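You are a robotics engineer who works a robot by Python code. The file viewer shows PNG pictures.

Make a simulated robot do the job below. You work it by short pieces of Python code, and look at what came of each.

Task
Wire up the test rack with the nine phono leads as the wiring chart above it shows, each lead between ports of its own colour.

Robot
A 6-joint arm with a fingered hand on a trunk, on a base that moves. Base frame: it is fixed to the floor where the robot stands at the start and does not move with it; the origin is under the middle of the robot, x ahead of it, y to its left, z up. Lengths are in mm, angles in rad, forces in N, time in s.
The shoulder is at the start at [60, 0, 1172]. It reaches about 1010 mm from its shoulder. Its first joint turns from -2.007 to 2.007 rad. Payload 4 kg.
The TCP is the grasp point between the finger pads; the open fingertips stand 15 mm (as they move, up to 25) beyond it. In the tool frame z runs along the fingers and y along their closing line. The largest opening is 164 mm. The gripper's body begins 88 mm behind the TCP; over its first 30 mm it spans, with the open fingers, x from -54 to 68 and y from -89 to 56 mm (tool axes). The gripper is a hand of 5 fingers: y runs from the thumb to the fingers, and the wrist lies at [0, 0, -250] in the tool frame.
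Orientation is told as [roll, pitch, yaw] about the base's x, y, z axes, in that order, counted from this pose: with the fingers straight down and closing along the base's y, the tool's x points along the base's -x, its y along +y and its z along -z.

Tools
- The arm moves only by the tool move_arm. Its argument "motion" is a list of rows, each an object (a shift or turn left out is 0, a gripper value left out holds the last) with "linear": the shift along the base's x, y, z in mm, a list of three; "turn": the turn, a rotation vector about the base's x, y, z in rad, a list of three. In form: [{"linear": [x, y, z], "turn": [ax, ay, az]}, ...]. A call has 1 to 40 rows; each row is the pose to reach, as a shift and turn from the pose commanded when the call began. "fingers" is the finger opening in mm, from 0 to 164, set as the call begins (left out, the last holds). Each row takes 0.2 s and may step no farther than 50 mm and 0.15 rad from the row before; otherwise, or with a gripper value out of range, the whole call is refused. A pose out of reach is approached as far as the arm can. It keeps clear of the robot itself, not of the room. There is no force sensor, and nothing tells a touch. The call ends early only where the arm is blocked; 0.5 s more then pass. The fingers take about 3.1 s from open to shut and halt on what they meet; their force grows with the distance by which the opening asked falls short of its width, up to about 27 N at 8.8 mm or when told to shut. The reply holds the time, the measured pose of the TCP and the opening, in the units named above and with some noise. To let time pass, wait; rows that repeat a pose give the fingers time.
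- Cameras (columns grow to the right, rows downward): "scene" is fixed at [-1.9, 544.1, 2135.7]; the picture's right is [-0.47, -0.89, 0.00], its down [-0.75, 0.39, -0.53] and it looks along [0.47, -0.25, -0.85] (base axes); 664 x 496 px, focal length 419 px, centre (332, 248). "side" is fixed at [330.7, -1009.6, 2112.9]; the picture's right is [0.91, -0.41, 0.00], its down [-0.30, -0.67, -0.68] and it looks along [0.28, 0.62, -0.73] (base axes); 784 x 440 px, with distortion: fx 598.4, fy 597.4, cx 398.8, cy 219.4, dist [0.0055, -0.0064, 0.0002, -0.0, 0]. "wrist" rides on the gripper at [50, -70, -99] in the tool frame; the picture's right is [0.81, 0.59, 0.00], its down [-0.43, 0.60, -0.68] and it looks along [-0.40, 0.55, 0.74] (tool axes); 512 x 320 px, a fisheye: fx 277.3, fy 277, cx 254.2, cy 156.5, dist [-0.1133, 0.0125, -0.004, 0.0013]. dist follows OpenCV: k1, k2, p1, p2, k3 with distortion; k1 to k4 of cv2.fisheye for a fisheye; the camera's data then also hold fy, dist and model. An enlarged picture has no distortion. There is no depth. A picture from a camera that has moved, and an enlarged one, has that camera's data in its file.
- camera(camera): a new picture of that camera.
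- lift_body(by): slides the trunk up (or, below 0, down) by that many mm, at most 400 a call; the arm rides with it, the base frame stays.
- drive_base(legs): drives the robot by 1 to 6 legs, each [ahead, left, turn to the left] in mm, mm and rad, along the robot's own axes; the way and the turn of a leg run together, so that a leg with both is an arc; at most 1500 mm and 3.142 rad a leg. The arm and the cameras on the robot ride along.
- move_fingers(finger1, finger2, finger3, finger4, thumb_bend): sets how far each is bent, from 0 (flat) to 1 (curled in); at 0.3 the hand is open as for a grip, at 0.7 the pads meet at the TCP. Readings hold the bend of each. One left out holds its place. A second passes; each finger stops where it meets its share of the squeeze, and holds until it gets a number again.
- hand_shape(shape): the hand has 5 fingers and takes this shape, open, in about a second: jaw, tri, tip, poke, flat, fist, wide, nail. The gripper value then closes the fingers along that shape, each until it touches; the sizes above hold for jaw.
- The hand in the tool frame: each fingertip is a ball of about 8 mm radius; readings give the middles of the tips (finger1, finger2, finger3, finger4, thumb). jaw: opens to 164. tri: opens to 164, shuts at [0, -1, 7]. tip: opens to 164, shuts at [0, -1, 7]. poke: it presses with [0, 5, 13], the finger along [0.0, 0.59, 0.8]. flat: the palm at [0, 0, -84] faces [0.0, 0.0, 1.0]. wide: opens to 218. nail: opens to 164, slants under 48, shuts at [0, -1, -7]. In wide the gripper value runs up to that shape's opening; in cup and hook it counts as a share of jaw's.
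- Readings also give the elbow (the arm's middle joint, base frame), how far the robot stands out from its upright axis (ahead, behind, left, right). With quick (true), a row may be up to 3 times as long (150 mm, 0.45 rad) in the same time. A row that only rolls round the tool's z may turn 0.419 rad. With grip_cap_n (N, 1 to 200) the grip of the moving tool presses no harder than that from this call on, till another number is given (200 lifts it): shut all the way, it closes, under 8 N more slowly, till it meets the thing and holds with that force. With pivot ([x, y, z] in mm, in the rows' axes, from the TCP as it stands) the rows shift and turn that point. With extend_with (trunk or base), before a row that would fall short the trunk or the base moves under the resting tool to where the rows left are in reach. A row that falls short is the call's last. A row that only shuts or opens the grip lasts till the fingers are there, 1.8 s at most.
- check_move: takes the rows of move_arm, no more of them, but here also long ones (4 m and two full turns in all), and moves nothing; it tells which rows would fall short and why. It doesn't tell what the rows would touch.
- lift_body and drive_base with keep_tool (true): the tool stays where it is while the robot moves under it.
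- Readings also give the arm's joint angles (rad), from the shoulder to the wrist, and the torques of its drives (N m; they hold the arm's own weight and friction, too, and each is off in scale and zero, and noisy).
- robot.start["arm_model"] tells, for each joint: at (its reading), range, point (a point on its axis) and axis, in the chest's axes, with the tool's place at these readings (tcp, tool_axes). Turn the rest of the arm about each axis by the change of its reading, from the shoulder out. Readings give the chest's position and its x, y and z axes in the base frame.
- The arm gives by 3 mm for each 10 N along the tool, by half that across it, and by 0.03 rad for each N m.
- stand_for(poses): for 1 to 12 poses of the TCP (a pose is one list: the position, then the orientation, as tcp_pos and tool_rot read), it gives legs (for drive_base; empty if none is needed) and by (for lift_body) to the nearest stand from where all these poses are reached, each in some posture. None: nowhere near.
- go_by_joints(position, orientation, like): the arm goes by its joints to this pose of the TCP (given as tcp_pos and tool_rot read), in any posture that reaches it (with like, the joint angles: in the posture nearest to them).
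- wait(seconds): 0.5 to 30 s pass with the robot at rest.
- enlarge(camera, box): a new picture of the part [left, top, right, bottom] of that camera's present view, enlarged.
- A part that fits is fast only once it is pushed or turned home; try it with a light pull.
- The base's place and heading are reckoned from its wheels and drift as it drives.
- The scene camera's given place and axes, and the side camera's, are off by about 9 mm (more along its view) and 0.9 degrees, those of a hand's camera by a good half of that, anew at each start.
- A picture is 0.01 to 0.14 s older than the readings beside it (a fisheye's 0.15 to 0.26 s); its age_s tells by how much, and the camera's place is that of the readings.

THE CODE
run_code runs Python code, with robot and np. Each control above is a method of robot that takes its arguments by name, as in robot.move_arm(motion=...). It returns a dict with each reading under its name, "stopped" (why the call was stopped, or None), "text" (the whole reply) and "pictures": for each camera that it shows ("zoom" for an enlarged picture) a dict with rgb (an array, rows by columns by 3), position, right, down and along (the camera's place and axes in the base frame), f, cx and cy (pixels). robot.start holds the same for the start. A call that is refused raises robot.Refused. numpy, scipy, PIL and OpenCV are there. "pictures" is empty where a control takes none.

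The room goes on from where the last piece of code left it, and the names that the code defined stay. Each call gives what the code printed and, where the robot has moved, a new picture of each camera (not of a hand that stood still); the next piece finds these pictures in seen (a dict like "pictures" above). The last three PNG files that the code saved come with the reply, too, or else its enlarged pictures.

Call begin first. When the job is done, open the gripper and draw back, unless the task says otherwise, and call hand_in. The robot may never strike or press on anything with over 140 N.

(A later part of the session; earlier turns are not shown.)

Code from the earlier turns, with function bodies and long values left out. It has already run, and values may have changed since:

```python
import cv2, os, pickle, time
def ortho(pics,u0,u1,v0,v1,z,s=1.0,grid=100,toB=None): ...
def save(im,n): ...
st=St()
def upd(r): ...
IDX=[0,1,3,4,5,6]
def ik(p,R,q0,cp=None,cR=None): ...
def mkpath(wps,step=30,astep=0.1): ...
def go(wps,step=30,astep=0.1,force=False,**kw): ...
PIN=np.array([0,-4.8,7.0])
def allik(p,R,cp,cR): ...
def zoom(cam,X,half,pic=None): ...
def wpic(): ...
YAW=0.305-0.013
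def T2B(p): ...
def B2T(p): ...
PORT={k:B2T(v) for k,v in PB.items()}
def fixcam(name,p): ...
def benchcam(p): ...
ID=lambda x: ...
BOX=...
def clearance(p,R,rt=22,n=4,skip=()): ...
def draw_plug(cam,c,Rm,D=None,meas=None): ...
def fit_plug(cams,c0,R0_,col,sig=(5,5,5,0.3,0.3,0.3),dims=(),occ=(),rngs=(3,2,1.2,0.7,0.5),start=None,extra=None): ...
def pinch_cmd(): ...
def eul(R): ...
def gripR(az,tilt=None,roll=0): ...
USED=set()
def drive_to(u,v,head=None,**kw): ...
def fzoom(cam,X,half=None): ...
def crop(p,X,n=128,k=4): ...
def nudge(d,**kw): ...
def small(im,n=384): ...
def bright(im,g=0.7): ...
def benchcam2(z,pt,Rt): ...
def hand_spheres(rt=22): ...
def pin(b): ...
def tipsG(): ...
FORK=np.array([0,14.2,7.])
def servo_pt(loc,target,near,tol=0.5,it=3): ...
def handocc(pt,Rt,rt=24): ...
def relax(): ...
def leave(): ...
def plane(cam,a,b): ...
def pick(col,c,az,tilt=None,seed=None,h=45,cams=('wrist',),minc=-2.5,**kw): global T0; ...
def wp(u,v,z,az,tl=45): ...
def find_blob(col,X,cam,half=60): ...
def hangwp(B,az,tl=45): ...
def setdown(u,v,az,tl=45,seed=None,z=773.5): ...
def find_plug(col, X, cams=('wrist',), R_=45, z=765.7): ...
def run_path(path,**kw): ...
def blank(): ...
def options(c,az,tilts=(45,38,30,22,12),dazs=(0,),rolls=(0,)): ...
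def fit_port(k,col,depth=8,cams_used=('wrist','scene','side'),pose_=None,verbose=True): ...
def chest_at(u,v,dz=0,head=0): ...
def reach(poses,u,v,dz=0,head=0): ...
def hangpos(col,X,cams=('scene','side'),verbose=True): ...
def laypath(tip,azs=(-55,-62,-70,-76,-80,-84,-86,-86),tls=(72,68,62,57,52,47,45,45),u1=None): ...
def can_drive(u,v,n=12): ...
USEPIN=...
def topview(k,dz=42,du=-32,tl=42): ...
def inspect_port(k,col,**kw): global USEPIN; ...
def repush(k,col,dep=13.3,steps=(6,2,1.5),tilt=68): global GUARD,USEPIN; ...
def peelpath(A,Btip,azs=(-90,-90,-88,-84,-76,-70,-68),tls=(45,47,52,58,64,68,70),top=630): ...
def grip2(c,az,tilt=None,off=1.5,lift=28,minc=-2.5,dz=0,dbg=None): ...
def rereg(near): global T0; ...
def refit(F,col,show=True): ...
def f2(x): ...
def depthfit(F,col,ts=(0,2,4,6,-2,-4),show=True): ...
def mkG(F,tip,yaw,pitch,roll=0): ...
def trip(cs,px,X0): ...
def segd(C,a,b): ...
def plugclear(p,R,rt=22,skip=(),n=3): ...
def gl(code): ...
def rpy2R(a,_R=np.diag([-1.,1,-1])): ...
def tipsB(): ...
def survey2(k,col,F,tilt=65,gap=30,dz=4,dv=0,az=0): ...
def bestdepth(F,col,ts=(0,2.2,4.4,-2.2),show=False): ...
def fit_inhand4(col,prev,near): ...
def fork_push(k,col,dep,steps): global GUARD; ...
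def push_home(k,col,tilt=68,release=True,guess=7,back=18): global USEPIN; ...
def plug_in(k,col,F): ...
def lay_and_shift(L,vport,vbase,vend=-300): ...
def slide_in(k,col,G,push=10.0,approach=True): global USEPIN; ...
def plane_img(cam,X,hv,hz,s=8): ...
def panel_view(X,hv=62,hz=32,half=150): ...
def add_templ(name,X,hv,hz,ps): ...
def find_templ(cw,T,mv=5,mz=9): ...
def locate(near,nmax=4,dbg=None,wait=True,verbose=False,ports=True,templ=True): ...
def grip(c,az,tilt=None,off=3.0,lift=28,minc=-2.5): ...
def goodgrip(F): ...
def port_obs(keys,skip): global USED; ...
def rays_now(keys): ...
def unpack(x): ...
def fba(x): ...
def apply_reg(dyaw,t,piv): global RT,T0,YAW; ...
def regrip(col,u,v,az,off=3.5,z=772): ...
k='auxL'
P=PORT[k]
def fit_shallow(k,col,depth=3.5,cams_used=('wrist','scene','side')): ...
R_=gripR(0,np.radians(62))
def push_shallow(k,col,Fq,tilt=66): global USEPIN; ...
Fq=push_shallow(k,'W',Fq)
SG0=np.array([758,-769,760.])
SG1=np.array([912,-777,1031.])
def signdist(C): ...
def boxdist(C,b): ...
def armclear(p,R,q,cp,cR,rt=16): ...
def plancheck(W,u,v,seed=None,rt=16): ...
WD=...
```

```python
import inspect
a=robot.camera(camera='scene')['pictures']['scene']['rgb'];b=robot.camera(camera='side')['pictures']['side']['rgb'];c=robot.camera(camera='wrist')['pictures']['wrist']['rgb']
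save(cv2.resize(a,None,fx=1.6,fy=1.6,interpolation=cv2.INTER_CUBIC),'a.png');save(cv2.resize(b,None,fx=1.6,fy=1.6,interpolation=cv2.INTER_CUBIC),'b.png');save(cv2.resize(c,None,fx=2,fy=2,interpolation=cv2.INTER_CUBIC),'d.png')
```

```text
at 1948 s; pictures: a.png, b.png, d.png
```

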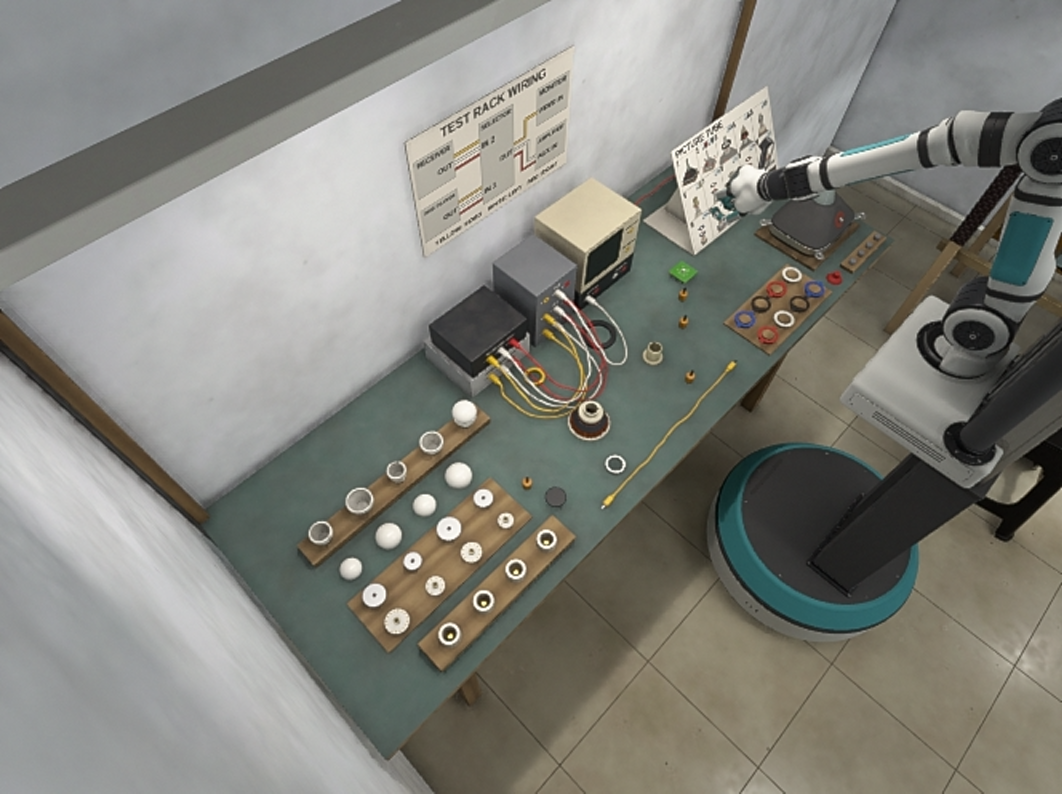

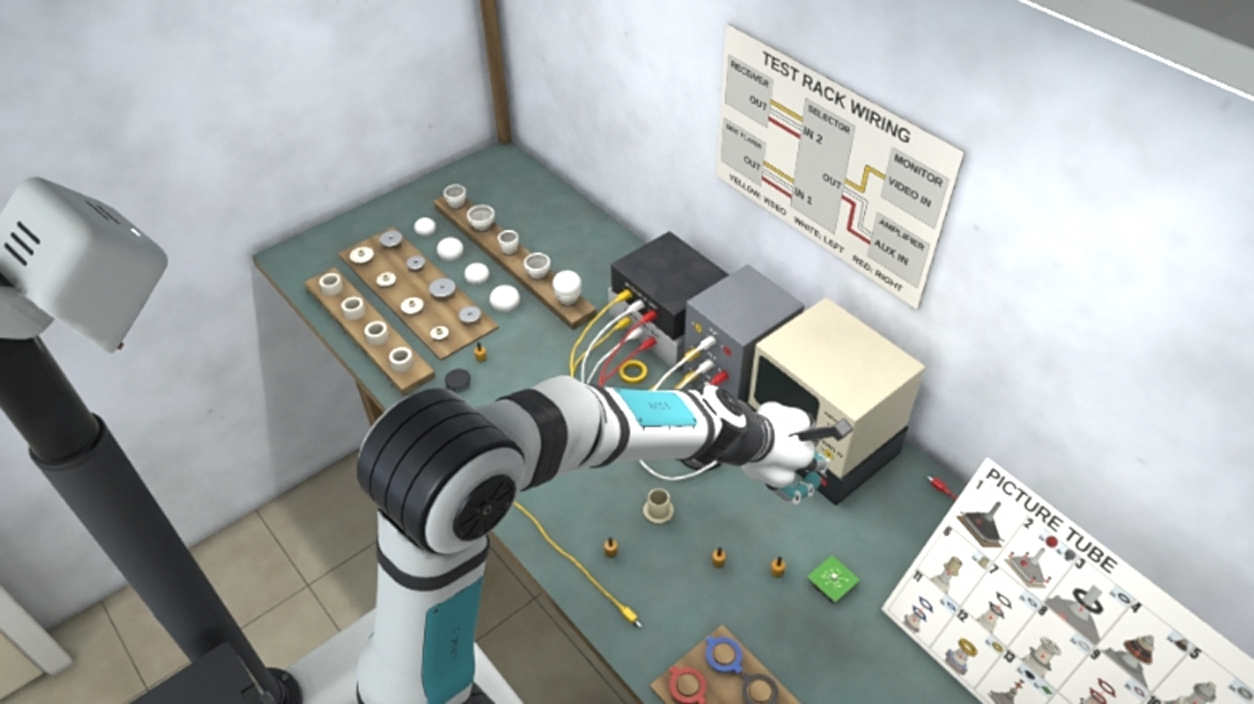

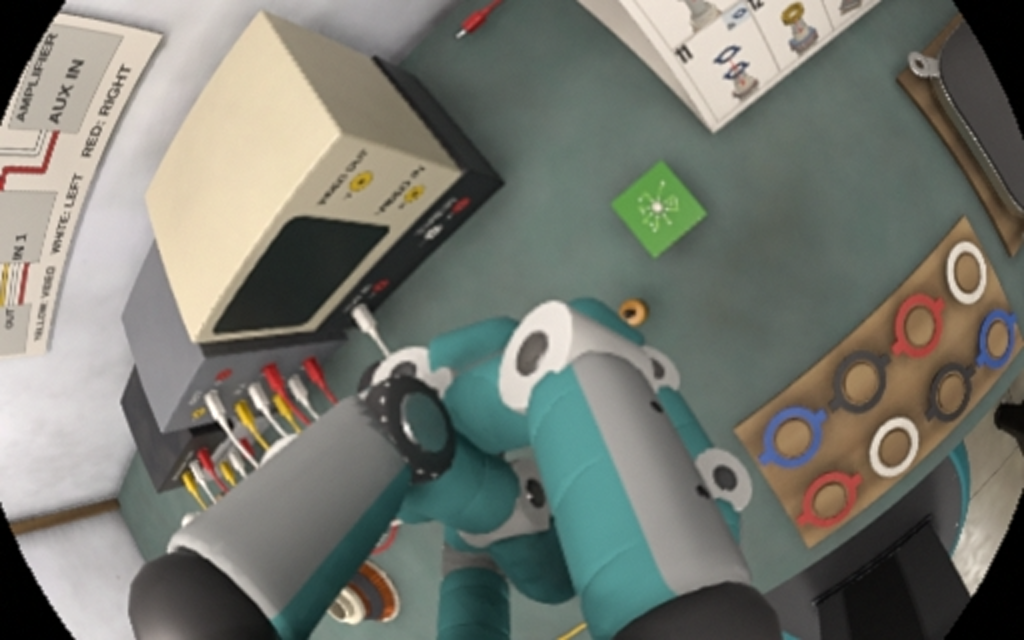

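```python
def evalplan(W,u,v,head=0,dz=0,rt=16):
    cp,cR=chest_at(u,v,dz,head);res=[]
    for q,m0 in allik(*W[0],cp,cR):
        if m0<0.03: continue
        mm=m0;ee=0;cl=dict(sign=99,mon=99,wall=99);s6=9;q0=q.copy();jump=0
        for p,R in W:
            q2,e,m=ik(p,R,q,cp,cR);jump=max(jump,np.abs(q2-q).max());q=q2;mm=min(mm,m);ee=max(ee,e);s6=min(s6,abs(q[5]))
            a=armclear(p,R,q,cp,cR,rt)
            for k in cl: cl[k]=min(cl[k],a[k])
        res.append(dict(q0=q0[IDX].round(2),q1=q[IDX].round(2),m=round(float(mm),2),e=round(float(ee),3),s6=round(float(s6),2),jump=round(float(jump),2),**cl))
    return res
for az in (-5,-12,5):
  for tl in (32,22):
    W=[wp(u,v,765.4,az,tl) for u,v in [(1018,-708),(990,-695),(965,-678),(900,-676),(845,-670)]]
    for bu,bv in [(200,-560),(200,-640),(200,-720),(200,-780),(160,-780)]:
        for r_ in evalplan(W,bu,bv): 
            if r_['m']>0 and r_['e']<0.01: print(az,tl,(bu,bv),r_)
```

```text
-5 32 (200, -560) {'q0': array([0.22, 1.21, 1.17, 0.33, 0.22, 2.71]), 'q1': array([0.22, 0.9 , 1.9 , 2.82, 0.22, 0.2 ]), 'm': 0.04, 'e': 0.0, 's6': 0.07, 'jump': 1.77, 'sign': 15.7, 'mon': 15.3, 'wall': 5.8}
-5 32 (200, -560) {'q0': array([ 0.22,  1.21,  1.17, -2.82, -0.22, -0.43]), 'q1': array([ 0.22,  0.9 ,  1.9 , -0.32, -0.22, -2.94]), 'm': 0.05, 'e': 0.0, 's6': 0.07, 'jump': 1.77, 'sign': 15.7, 'mon': 15.3, 'wall': 5.8}
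-5 32 (200, -720) {'q0': array([-0.03,  1.18,  1.25, -0.37,  0.17, -2.68]), 'q1': array([-0.12,  0.89,  1.92, -2.67,  0.25, -0.28]), 'm': 0.19, 'e': 0.0, 's6': 0.1, 'jump': 1.23, 'sign': 15.7, 'mon': 15.3, 'wall': 5.8}
-5 32 (200, -720) {'q0': array([-0.03,  1.18,  1.25,  2.77, -0.17,  0.47]), 'q1': array([-0.12,  0.89,  1.92,  0.47, -0.25,  2.86]), 'm': 0.09, 'e': 0.0, 's6': 0.1, 'jump': 1.23, 'sign': 15.7, 'mon': 15.3, 'wall': 5.8}
-5 32 (200, -780) {'q0': array([-0.12,  1.19,  1.22, -0.55,  0.21, -2.42]), 'q1': array([-0.25,  0.91,  1.88, -2.36,  0.25, -0.47]), 'm': 0.5, 'e': 0.0, 's6': 0.16, 'jump': 0.91, 'sign': 15.7, 'mon': 15.3, 'wall': 5.8}
-5 32 (200, -780) {'q0': array([-0.12,  1.19,  1.22,  2.59, -0.21,  0.73]), 'q1': array([-0.25,  0.91,  1.88,  0.78, -0.25,  2.67]), 'm': 0.27, 'e': 0.0, 's6': 0.16, 'jump': 0.9, 'sign': 15.7, 'mon': 15.3, 'wall': 5.8}
-5 32 (160, -780) {'q0': array([-0.12,  1.3 ,  0.99, -0.35,  0.32, -2.64]), 'q1': array([-0.23,  0.96,  1.75, -2.11,  0.19, -0.75]), 'm': 0.37, 'e': 0.0, 's6': 0.15, 'jump': 0.83, 'sign': 15.7, 'mon': 15.3, 'wall': 5.8}
-5 32 (160, -780) {'q0': array([-0.12,  1.3 ,  0.99,  2.79, -0.32,  0.51]), 'q1': array([-0.23,  0.96,  1.75,  1.03, -0.19,  2.4 ]), 'm': 0.07, 'e': 0.0, 's6': 0.15, 'jump': 0.83, 'sign': 15.7, 'mon': 15.3, 'wall': 5.8}
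-5 22 (200, -560) {'q0': array([0.21, 1.3 , 0.94, 0.09, 0.52, 2.95]), 'q1': array([0.21, 0.91, 1.78, 0.57, 0.08, 2.46]), 'm': 0.04, 'e': 0.0, 's6': 0.08, 'jump': 0.36, 'sign': 19.7, 'mon': 21.4, 'wall': -18.7}
-5 22 (200, -720) {'q0': array([-0.02,  1.25,  1.04, -0.09,  0.47, -2.96]), 'q1': array([-0.11,  0.9 ,  1.8 , -0.89,  0.09, -2.07]), 'm': 0.05, 'e': 0.0, 's6': 0.09, 'jump': 0.56, 'sign': 19.0, 'mon': 21.4, 'wall': -18.7}
-5 22 (200, -780) {'q0': array([-0.11,  1.26,  1.01, -0.16,  0.49, -2.82]), 'q1': array([-0.22,  0.92,  1.77, -0.91,  0.14, -1.95]), 'm': 0.18, 'e': 0.0, 's6': 0.14, 'jump': 0.47, 'sign': 15.4, 'mon': 21.4, 'wall': -18.7}
-5 22 (160, -780) {'q0': array([-0.1 ,  1.42,  0.69, -0.12,  0.65, -2.87]), 'q1': array([-0.21,  0.98,  1.62, -0.57,  0.2 , -2.31]), 'm': 0.13, 'e': 0.0, 's6': 0.2, 'jump': 0.33, 'sign': 15.0, 'mon': 21.4, 'wall': -18.7}
-12 32 (200, -640) {'q0': array([ 0.07,  1.18,  1.23, -0.4 ,  0.19, -2.63]), 'q1': array([ 0.02,  0.89,  1.93, -2.71,  0.25, -0.25]), 'm': 0.15, 'e': 0.0, 's6': 0.1, 'jump': 1.22, 'sign': 19.5, 'mon': 1.0, 'wall': 13.5}
-12 32 (200, -640) {'q0': array([ 0.07,  1.18,  1.23,  2.74, -0.19,  0.51]), 'q1': array([ 0.02,  0.89,  1.93,  0.43, -0.25,  2.89]), 'm': 0.11, 'e': 0.0, 's6': 0.1, 'jump': 1.22, 'sign': 19.5, 'mon': 1.0, 'wall': 13.5}
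-12 32 (200, -720) {'q0': array([-0.05,  1.18,  1.23, -0.65,  0.23, -2.28]), 'q1': array([-0.15,  0.9 ,  1.91, -2.35,  0.27, -0.46]), 'm': 0.51, 'e': 0.0, 's6': 0.18, 'jump': 0.81, 'sign': 19.5, 'mon': 1.0, 'wall': 13.5}
-12 32 (200, -720) {'q0': array([-0.05,  1.18,  1.23,  2.49, -0.23,  0.87]), 'q1': array([-0.15,  0.9 ,  1.91,  0.79, -0.27,  2.68]), 'm': 0.32, 'e': 0.0, 's6': 0.18, 'jump': 0.81, 'sign': 19.5, 'mon': 1.0, 'wall': 13.5}
-12 32 (200, -780) {'q0': array([-0.15,  1.2 ,  1.2 , -0.73,  0.28, -2.13]), 'q1': array([-0.28,  0.91,  1.86, -2.07,  0.29, -0.63]), 'm': 0.7, 'e': 0.0, 's6': 0.23, 'jump': 0.63, 'sign': 19.5, 'mon': 1.0, 'wall': 13.5}
-12 32 (200, -780) {'q0': array([-0.15,  1.2 ,  1.2 ,  2.41, -0.28,  1.01]), 'q1': array([-0.28,  0.91,  1.86,  1.07, -0.29,  2.51]), 'm': 0.45, 'e': 0.0, 's6': 0.23, 'jump': 0.63, 'sign': 19.5, 'mon': 1.0, 'wall': 13.5}
-12 32 (160, -780) {'q0': array([-0.14,  1.31,  0.96, -0.51,  0.38, -2.37]), 'q1': array([-0.26,  0.97,  1.73, -1.82,  0.25, -0.91]), 'm': 0.64, 'e': 0.0, 's6': 0.23, 'jump': 0.59, 'sign': 19.5, 'mon': 1.0, 'wall': 13.5}
-12 32 (160, -780) {'q0': array([-0.14,  1.31,  0.96,  2.63, -0.38,  0.78]), 'q1': array([-0.26,  0.97,  1.73,  1.32, -0.25,  2.23]), 'm': 0.23, 'e': 0.0, 's6': 0.23, 'jump': 0.59, 'sign': 19.5, 'mon': 1.0, 'wall': 13.5}
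-12 22 (200, -640) {'q0': array([ 0.08,  1.26,  1.02, -0.1 ,  0.48, -2.93]), 'q1': array([ 0.03,  0.9 ,  1.81, -0.88,  0.09, -2.1 ]), 'm': 0.07, 'e': 0.0, 's6': 0.09, 'jump': 0.54, 'sign': 26.1, 'mon': 15.1, 'wall': -10.6}
-12 22 (200, -720) {'q0': array([-0.04,  1.25,  1.03, -0.19,  0.49, -2.74]), 'q1': array([-0.12,  0.9 ,  1.8 , -1.02,  0.15, -1.81]), 'm': 0.26, 'e': 0.0, 's6': 0.15, 'jump': 0.5, 'sign': 26.1, 'mon': 15.1, 'wall': -10.6}
-12 22 (200, -780) {'q0': array([-0.12,  1.27,  1.  , -0.25,  0.52, -2.61]), 'q1': array([-0.24,  0.92,  1.76, -0.96,  0.2 , -1.77]), 'm': 0.39, 'e': 0.0, 's6': 0.2, 'jump': 0.4, 'sign': 24.0, 'mon': 15.1, 'wall': -10.6}
-12 22 (160, -780) {'q0': array([-0.12,  1.44,  0.66, -0.19,  0.69, -2.69]), 'q1': array([-0.22,  0.98,  1.61, -0.68,  0.25, -2.07]), 'm': 0.32, 'e': 0.0, 's6': 0.25, 'jump': 0.34, 'sign': 23.5, 'mon': 15.1, 'wall': -10.6}
5 32 (200, -560) {'q0': array([0.25, 1.23, 1.14, 0.64, 0.3 , 2.24]), 'q1': array([0.26, 0.91, 1.88, 2.34, 0.25, 0.49]), 'm': 0.53, 'e': 0.0, 's6': 0.18, 'jump': 0.83, 'sign': -5.3, 'mon': 26.8, 'wall': -4.6}
5 32 (200, -560) {'q0': array([ 0.25,  1.23,  1.14, -2.5 , -0.3 , -0.91]), 'q1': array([ 0.26,  0.91,  1.88, -0.81, -0.25, -2.65]), 'm': 0.35, 'e': 0.0, 's6': 0.18, 'jump': 0.83, 'sign': -5.3, 'mon': 26.8, 'wall': -4.6}
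5 32 (200, -640) {'q0': array([0.13, 1.19, 1.22, 0.56, 0.21, 2.41]), 'q1': array([0.09, 0.89, 1.93, 2.74, 0.25, 0.24]), 'm': 0.12, 'e': 0.0, 's6': 0.1, 'jump': 1.23, 'sign': -5.3, 'mon': 26.8, 'wall': -4.6}
5 32 (200, -640) {'q0': array([ 0.13,  1.19,  1.22, -2.58, -0.21, -0.73]), 'q1': array([ 0.09,  0.89,  1.93, -0.4 , -0.25, -2.9 ]), 'm': 0.1, 'e': 0.0, 's6': 0.1, 'jump': 1.23, 'sign': -5.3, 'mon': 26.8, 'wall': -4.6}
5 22 (200, -560) {'q0': array([0.23, 1.31, 0.92, 0.22, 0.56, 2.66]), 'q1': array([0.23, 0.92, 1.77, 0.91, 0.15, 1.94]), 'm': 0.34, 'e': 0.0, 's6': 0.15, 'jump': 0.43, 'sign': 7.2, 'mon': 23.5, 'wall': -29.2}
5 22 (200, -640) {'q0': array([0.12, 1.26, 1.01, 0.16, 0.49, 2.81]), 'q1': array([0.08, 0.9 , 1.81, 0.87, 0.08, 2.12]), 'm': 0.19, 'e': 0.0, 's6': 0.08, 'jump': 0.51, 'sign': 7.2, 'mon': 23.5, 'wall': -29.2}
at 1948 s; pictures: none, as the robot has not moved
```

```python
z=fixcam('scene',robot.enlarge(camera='scene',box=[400,170,600,320])['pictures']['zoom'])
im=ortho([z],0,1000,-1400,-400,0,0.9,toB=ID);save(z['rgb'],'a.png');save(im,'b.png');blank()
print({k:v for k,v in st.r.items() if k not in('text','pictures')})
```

```text
{'stopped': None, 'clock': 1948.3, 'tcp_pos': [848.7, -404.6, 1097.5], 'tool_rot': [-0.788, -0.005, 1.673], 'gripper_width': 21.5, 'shape': 'fingers', 'bend': [0.95, 0.6, 0.6, 0.83, 1.0], 'fingertips': [[-18.5, 5.0, -37.7], [15.3, 23.0, 5.4], [-17.2, 22.7, 8.1], [7.7, 4.2, -13.6], [0.0, 32.6, -53.3]], 'joint angles': [-0.105, 0.126, 0.0, 2.18, -1.262, 0.225, -1.662], 'joint torques': [0.24, -14.14, 0.51, -9.67, -0.22, -0.08, 0.07], 'elbow': [377.2, -552.8, 1516.3], "joints allow a turn about the tool's z of": [4.712, -1.396], 'trunk travel left (down, up)': [-700.0, 290.0], 'robot x, y, heading': [241.6, -607.8, 0.306],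 'stands out': [647.0, 332.0, 308.0, 308.0], 'chest position': [242.7, -604.7, 1171.4], 'chest axes': [[0.9528, 0.3034, -0.0009], [-0.3034, 0.9528, -0.0009], [0.0006, 0.0011, 1.0]]}
at 1948 s; pictures: a.png, b.png, d.png
```

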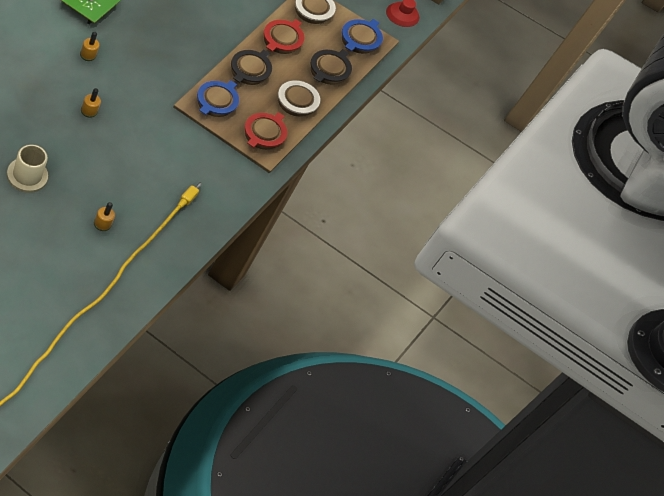

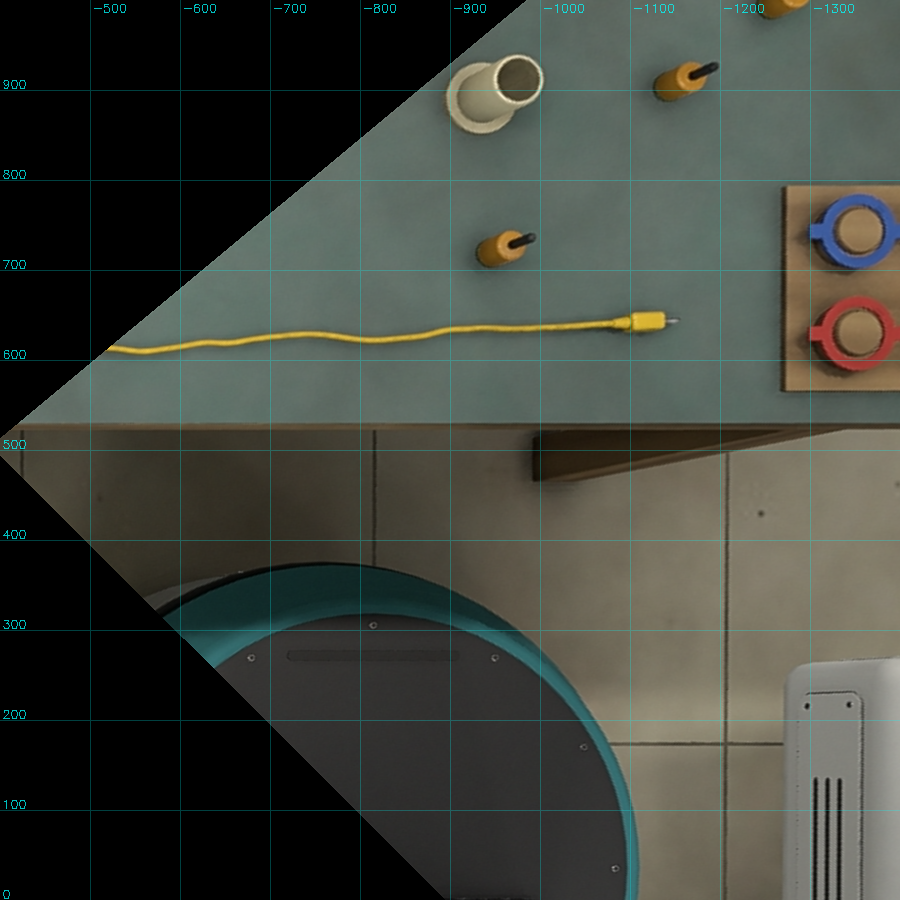

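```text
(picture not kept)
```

```python
for az,tls in ((-8,(34,32,30,25,20)),(-8,(40,38,36,34,32)),(-8,(32,)*5)):
    W=[wp(u,v,765.4,az,tl) for (u,v),tl in zip([(1018,-708),(990,-695),(965,-682),(900,-680),(845,-672)],tls)]
    for r_ in evalplan(W,175,-760): print(az,tls,r_)
go([wp(700,-570,1120,-12,40)])
drive_to(175,-760)
print(pinch_cmd(),st.q)
blank()
```

```text
-8 (34, 32, 30, 25, 20) {'q0': array([-0.1 ,  1.24,  1.13, -0.61,  0.24, -2.34]), 'q1': array([-0.17,  0.96,  1.66, -0.51,  0.22, -2.34]), 'm': 0.66, 'e': 0.0, 's6': 0.21, 'jump': 0.21, 'sign': 22.7, 'mon': 14.5, 'wall': 14.1}
-8 (34, 32, 30, 25, 20) {'q0': array([-0.1 ,  1.24,  1.13,  2.53, -0.24,  0.8 ]), 'q1': array([-0.17,  0.96,  1.66,  2.63, -0.22,  0.8 ]), 'm': 0.23, 'e': 0.0, 's6': 0.21, 'jump': 0.21, 'sign': 22.7, 'mon': 14.5, 'wall': 14.1}
-8 (40, 38, 36, 34, 32) {'q0': array([-0.11,  1.22,  1.22, -1.45,  0.16, -1.5 ]), 'q1': array([-0.2 ,  0.93,  1.81, -2.2 ,  0.22, -0.63]), 'm': 0.66, 'e': 0.0, 's6': 0.16, 'jump': 0.52, 'sign': 19.2, 'mon': 13.1, 'wall': 25.7}
-8 (40, 38, 36, 34, 32) {'q0': array([-0.11,  1.22,  1.22,  1.69, -0.16,  1.65]), 'q1': array([-0.2 ,  0.93,  1.81,  0.94, -0.22,  2.51]), 'm': 0.49, 'e': 0.0, 's6': 0.16, 'jump': 0.52, 'sign': 19.2, 'mon': 13.1, 'wall': 25.7}
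-8 (32, 32, 32, 32, 32) {'q0': array([-0.1 ,  1.25,  1.09, -0.46,  0.28, -2.49]), 'q1': array([-0.2 ,  0.93,  1.81, -2.2 ,  0.22, -0.63]), 'm': 0.51, 'e': 0.0, 's6': 0.16, 'jump': 0.86, 'sign': 19.2, 'mon': 13.0, 'wall': 9.1}
-8 (32, 32, 32, 32, 32) {'q0': array([-0.1 ,  1.25,  1.09,  2.68, -0.28,  0.65]), 'q1': array([-0.2 ,  0.93,  1.81,  0.94, -0.22,  2.51]), 'm': 0.18, 'e': 0.0, 's6': 0.16, 'jump': 0.86, 'sign': 19.2, 'mon': 13.0, 'wall': 9.1}
base [ 173.59 -754.11    0.35] -0.006
[ 831.74 -678.64 1120.55] [-0.24  0.16  0.    1.97 -0.69  0.45 -2.15]
at 1951 s; pictures: scene, wrist, side, d.png
```

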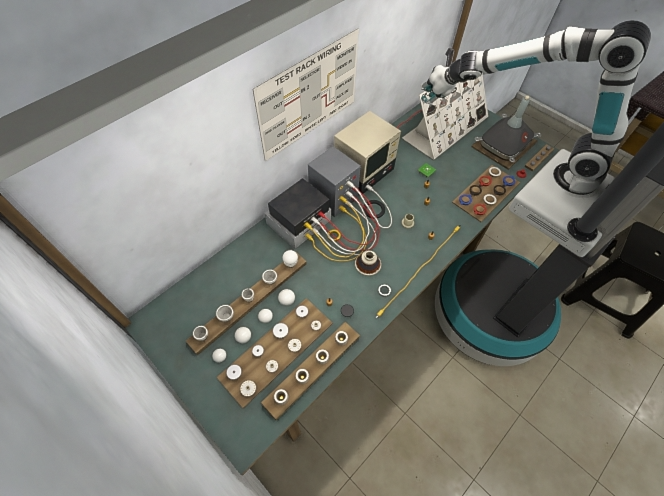

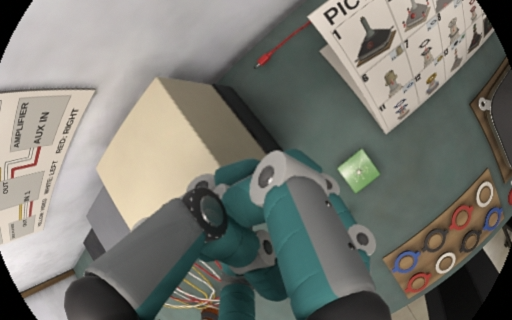

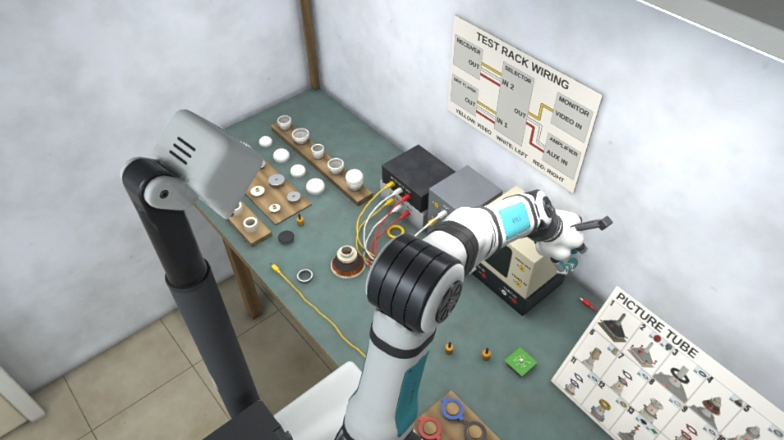

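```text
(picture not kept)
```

```python
def corrcheck(W,rt=16,step=15):
    path=mkpath(W,step,0.05);q=st.q.copy();cl=dict(sign=99,mon=99,wall=99);mm=9;oth=('',99)
    for p,R in path:
        q,e,m=ik(p,R,q);assert e<0.01;mm=min(mm,m);a=armclear(p,R,q,st.cp,st.cR,rt)
        for k in cl: cl[k]=min(cl[k],a[k])
        o=[x for x in clearance(p,R,rt,4) if x[0] not in('table','mon','wall')][0]
        if o[1]<oth[1]: oth=o
    print(cl,oth,round(float(mm),2),q[IDX].round(2));return min(cl.values())
W=[wp(790,-655,1000,-8,24),wp(790,-655,900,-8,20)]
assert corrcheck(W,26)>15
go(W);upd(robot.wait(seconds=0.5))
print(rereg(PORT['vin']))
F=find_plug('r',(1016.7,-680.8),cams=('wrist',),R_=25) if False else None
```

```text
{'sign': 69.2, 'mon': 41.5, 'wall': 99} ('', 99) 0.5 [-0.23  0.57  1.93 -0.38  0.33 -2.43]
(array([0., 0., 0.]), 0)
at 1954 s; pictures: scene, wrist, side
```

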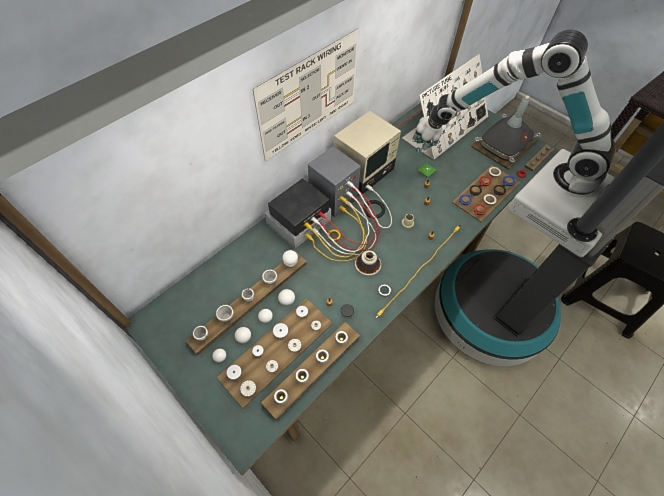

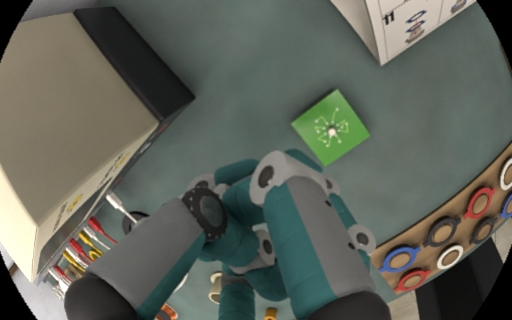

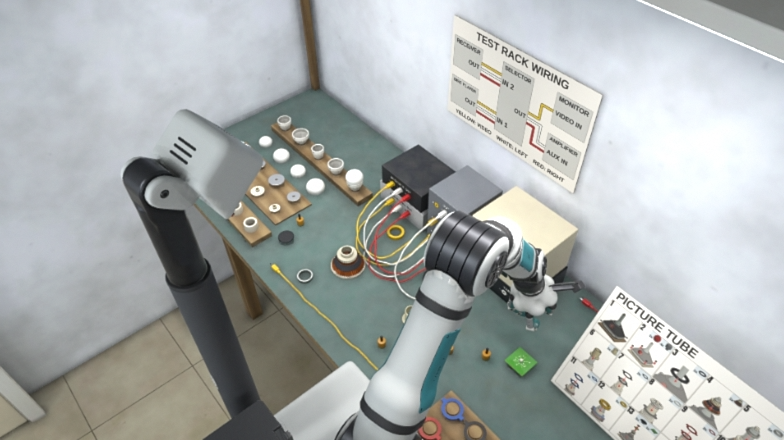

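```python
wb=benchcam(wpic())
zs=[benchcam(zoom('wrist',X,80,wb)) for X in ([855,-595,760],[758,-769,760],[900,-690,760])]
im=ortho(zs,700,1000,-850,-550,760,3,toB=ID);save(im,'a.png');blank()
```

```text
at 1954 s; pictures: a.png, d.png
```

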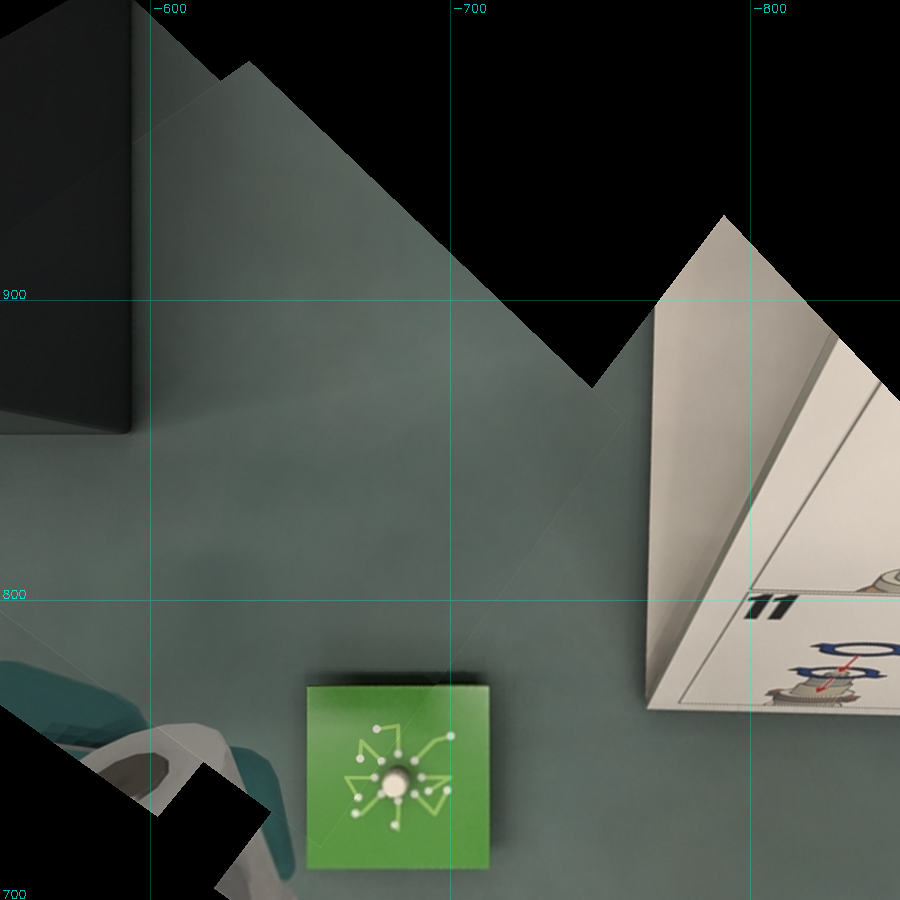

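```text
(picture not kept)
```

```python
BOX['green']=(715,778,-724,-654,785);SG0=SG0+[0,3,0];SG1=SG1+[0,3,0]
pin(0.675)
W=[wp(860,-676,860,-8,24),wp(930,-680,830,-8,30),wp(990,-686,815,-8,36)]
assert corrcheck(W,16)>8
go(W,step=20);upd(robot.wait(seconds=0.5))
F=find_plug('R',(1016.7,-680.8),cams=('wrist',),R_=25);save(F['img'],'d.png')
wb=benchcam(wpic())
zs=[benchcam(zoom('wrist',X,80,wb)) for X in ([1017,-680,765],[1017,-760,762],[960,-780,762])]
im=ortho(zs,900,1080,-900,-620,762,3,toB=ID);save(im,'a.png')
print(tipsB(),pinch_cmd())
```

```text
{'sign': 10.1, 'mon': 20.4, 'wall': 47.1} ('signfoot', 79.9) 0.58 [-0.15  1.06  1.35 -0.97  0.2  -1.95]
coarse 1.0 [1016.7 -677.8  765.7] 90
plug [1016.67 -679.65  765.95] ypr [90.65 -2.46  2.88] [77] 70
[[ 992.29 -693.7   819.11]
 [ 994.79 -676.07  817.68]] [ 990. -686.  815.]
at 1959 s; pictures: scene, wrist, side, d.png, a.png
```

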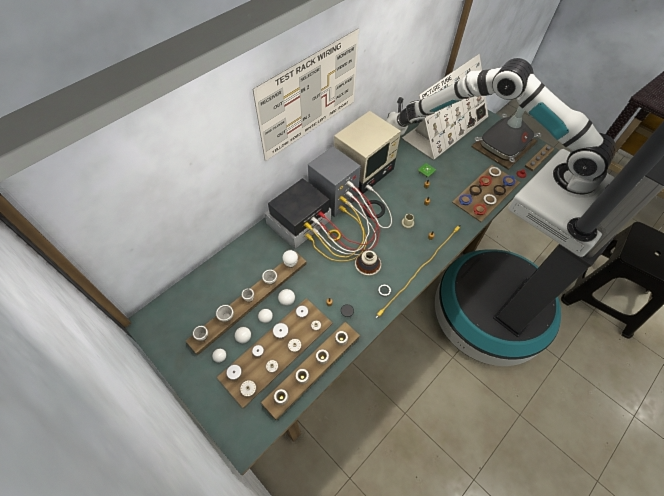

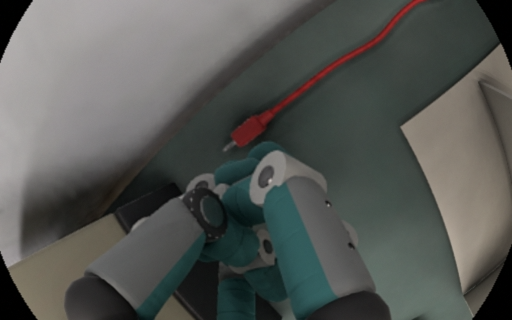

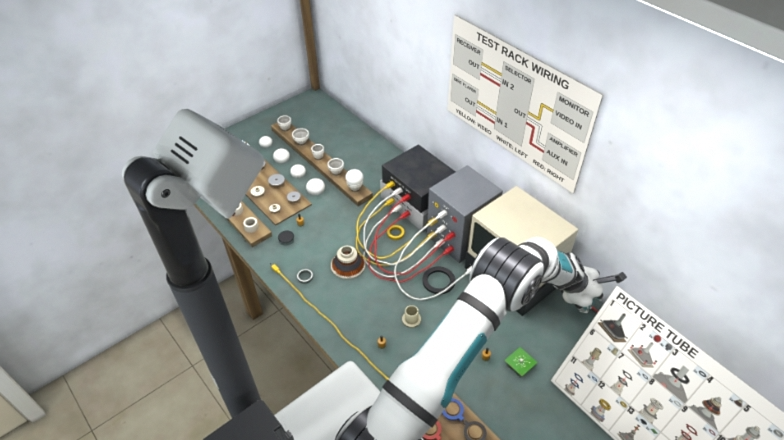

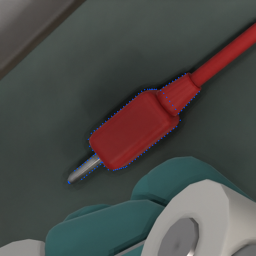

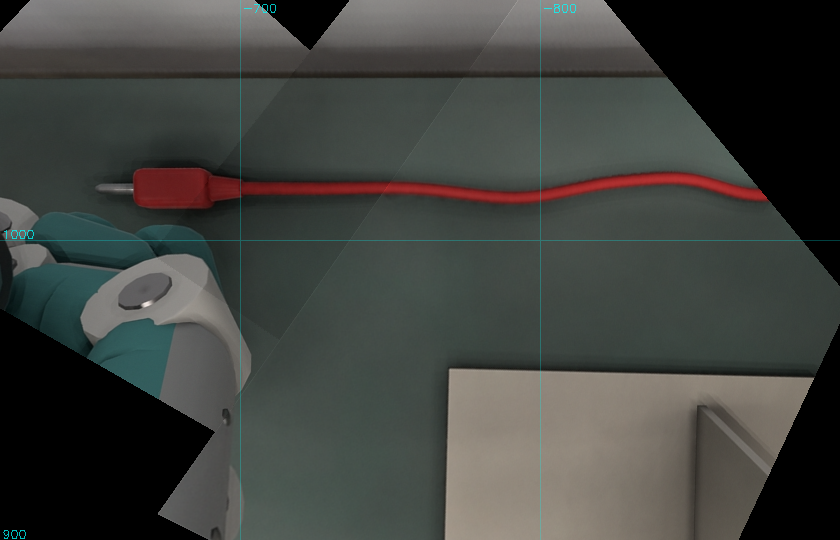

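```python
W=[wp(1018,-713,800,-10,33),wp(1021,-713,775,-10,33)]
assert corrcheck(W+[wp(1021,-713,766,-10,33),wp(985,-700,766,-10,33)],16)>6
go(W,step=12);upd(robot.wait(seconds=0.4));print(tipsB(),pinch_cmd())
off=tipsB().mean(0)-pinch_cmd()
def wz(name='d.png'):
    z=robot.enlarge(camera='wrist',box=[150,60,350,220])['pictures']['zoom'];return z['rgb']
save(wz(),'d.png')
```

```text
{'sign': 18.9, 'mon': 24.8, 'wall': 10.7} ('signfoot', 38.0) 0.6 [-0.13  1.16  1.28 -0.84  0.22 -2.06]
Traceback (most recent call last):
  File "code238", line 3, in <module>
    go(W,step=12);upd(robot.wait(seconds=0.4));print(tipsB(),pinch_cmd())
                      ~~~~~~~~~~^^^^^^^^^^^^^
Refused: 0.4 is not a number from 0.5 to 30
at 1961 s; pictures: scene, wrist, side
```

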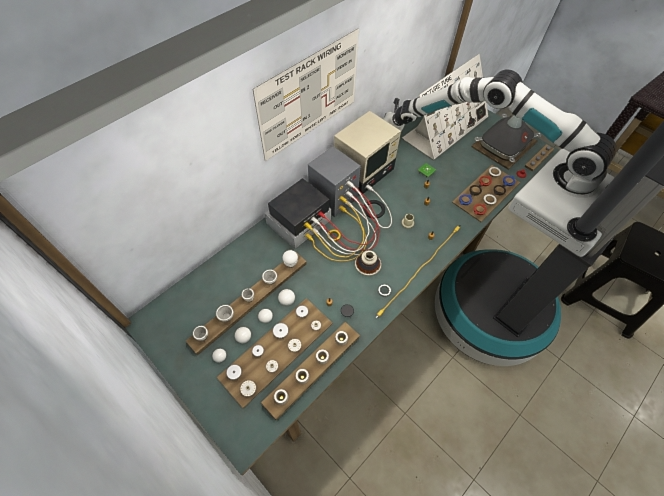

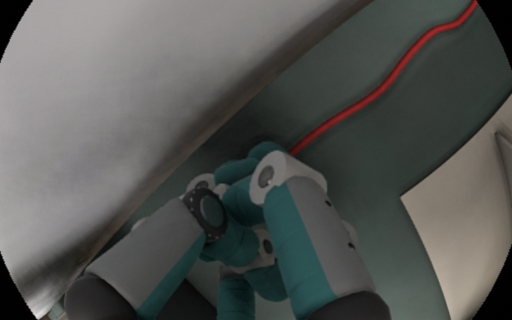

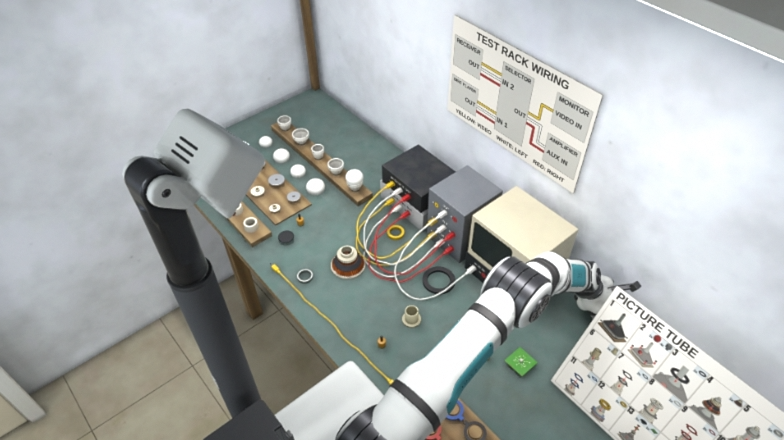

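```python
upd(robot.wait(seconds=0.5));print(tipsB(),pinch_cmd())
off=tipsB().mean(0)-pinch_cmd()
def wz():
    z=robot.enlarge(camera='wrist',box=[150,60,390,220])['pictures']['zoom'];return bright(z['rgb'])
tgt=np.array([1024,-712,769.3]);nudge(tgt-off-pinch_cmd(),step=3);upd(robot.wait(seconds=0.5));print(tipsB(),pinch_cmd(),st.r['bend'])
a=wz()
nudge([-20,0,0],step=4);upd(robot.wait(seconds=0.5));print(tipsB(),pinch_cmd(),st.r['bend'])
save(np.hstack([a,wz()]),'d.png')
```

```text
[[1022.71 -721.87  779.9 ]
 [1025.74 -704.33  778.41]] [1021. -713.  775.]
[[1023.02 -724.64  772.51]
 [1026.58 -705.98  773.22]] [1020.77 -711.9   765.15] [0.95, 0.67, 0.67, 0.83, 1.0]
[[1001.82 -720.21  769.58]
 [1004.89 -705.21  770.8 ]] [1000.77 -711.9   765.15] [0.95, 0.68, 0.68, 0.83, 1.0]
at 1966 s; pictures: scene, wrist, side, d.png
```

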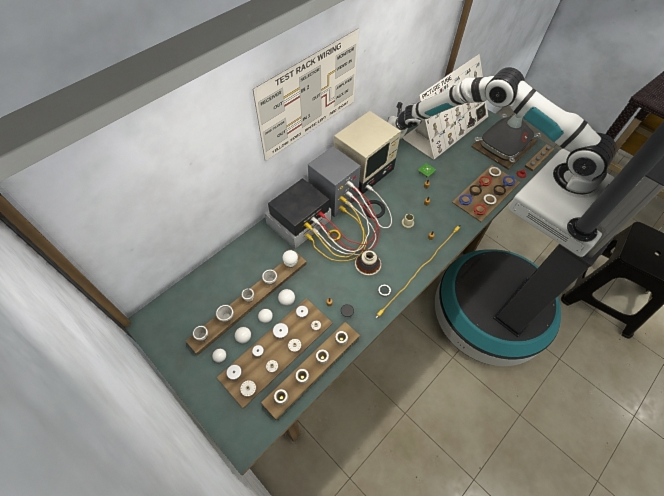

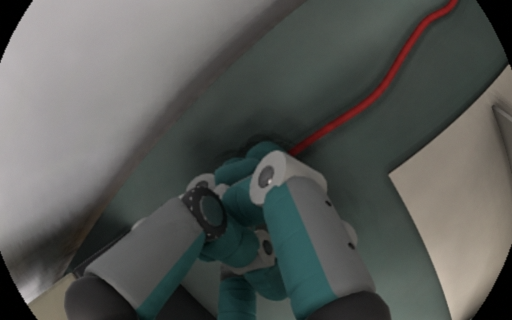

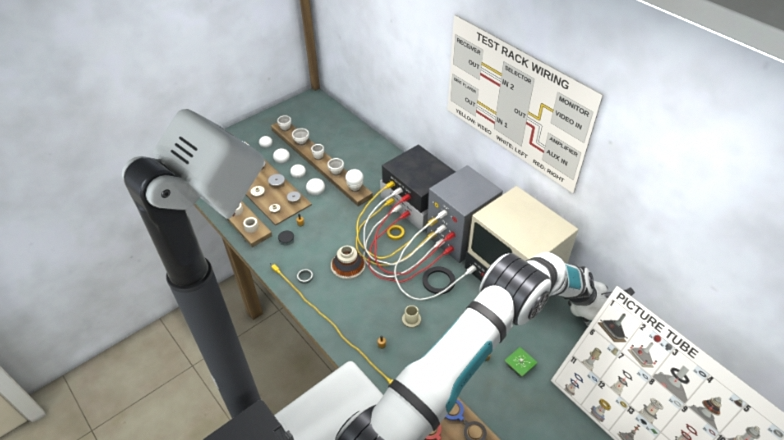

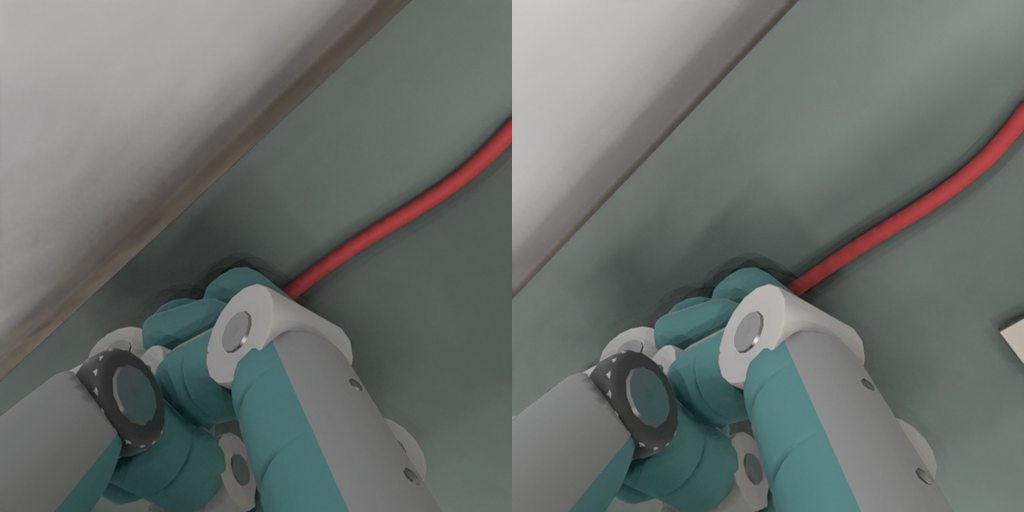

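```python
z0=pinch_cmd()[2]
W=[wp(980,-705,z0,-10,32),wp(955,-692,z0,-9,31)]
assert corrcheck(W,16)>8
go(W,step=5);upd(robot.wait(seconds=0.5));print(tipsB(),pinch_cmd(),st.r['bend'])
a=wz();b=fzoom('side',[960,-670,765],50)['rgb'];c=fzoom('scene',[960,-690,765],45)['rgb']
save(np.hstack([small(a,400),cv2.resize(bright(b),(712,400)),cv2.resize(bright(c),(535,400))]),'d.png')
```

```text
{'sign': 24.3, 'mon': 22.6, 'wall': 40.1} ('signfoot', 35.3) 0.83 [-0.14  1.11  1.38 -0.88  0.19 -2.01]
[[ 957.23 -700.96  771.2 ]
 [ 961.31 -682.98  771.15]] [ 955.   -692.    765.15] [0.95, 0.67, 0.67, 0.83, 1.0]
at 1969 s; pictures: scene, wrist, side, d.png
```

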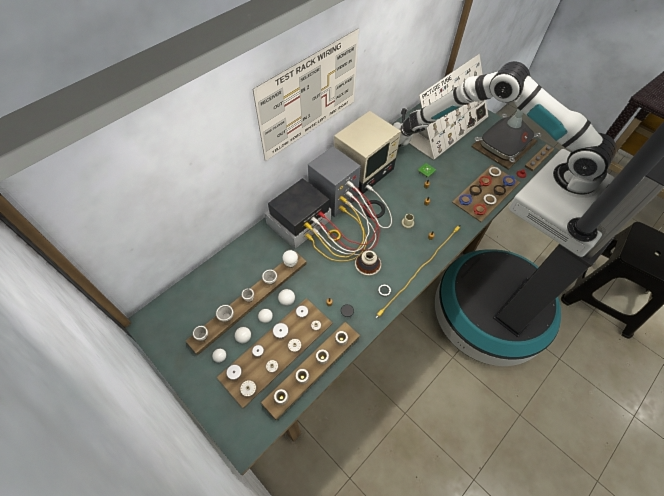

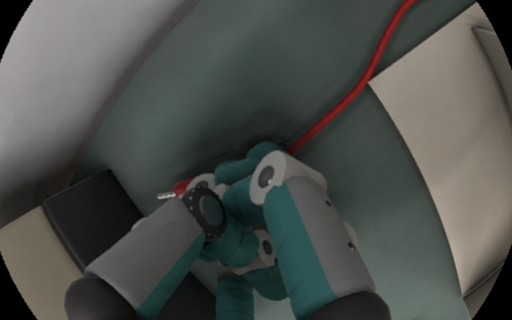

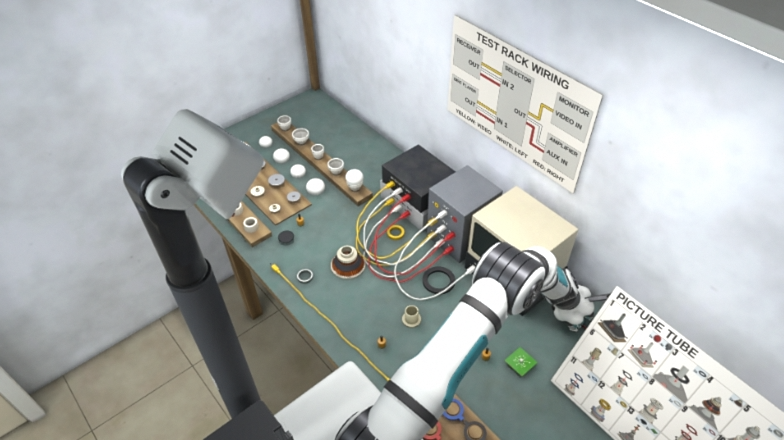

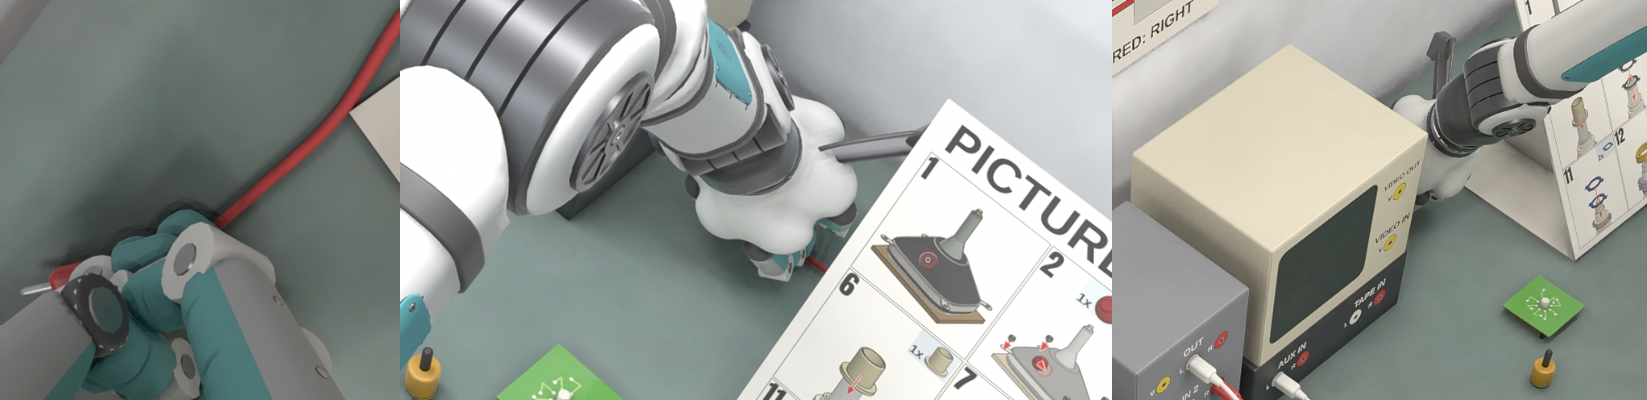

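```python
W=[wp(930,-682,z0,-8,29),wp(900,-676,z0,-8,27)]
assert corrcheck(W,16)>8
go(W,step=5);upd(robot.wait(seconds=0.5));print(tipsB(),pinch_cmd(),st.r['bend'])
wb=benchcam(wpic())
zs=[benchcam(zoom('wrist',X,80,wb)) for X in ([910,-640,765],[960,-760,762],[900,-700,762])]
im=ortho(zs,840,1060,-860,-580,763,3,toB=ID);save(bright(im),'d.png')
```

```text
{'sign': 43.5, 'mon': 18.5, 'wall': 80.2} ('signfoot', 54.8) 0.96 [-0.17  1.03  1.55 -0.88  0.18 -1.99]
[[ 901.44 -684.61  771.53]
 [ 903.02 -668.87  771.19]] [ 900.   -676.    765.15] [0.95, 0.68, 0.68, 0.83, 1.0]
at 1973 s; pictures: scene, wrist, side, d.png
```

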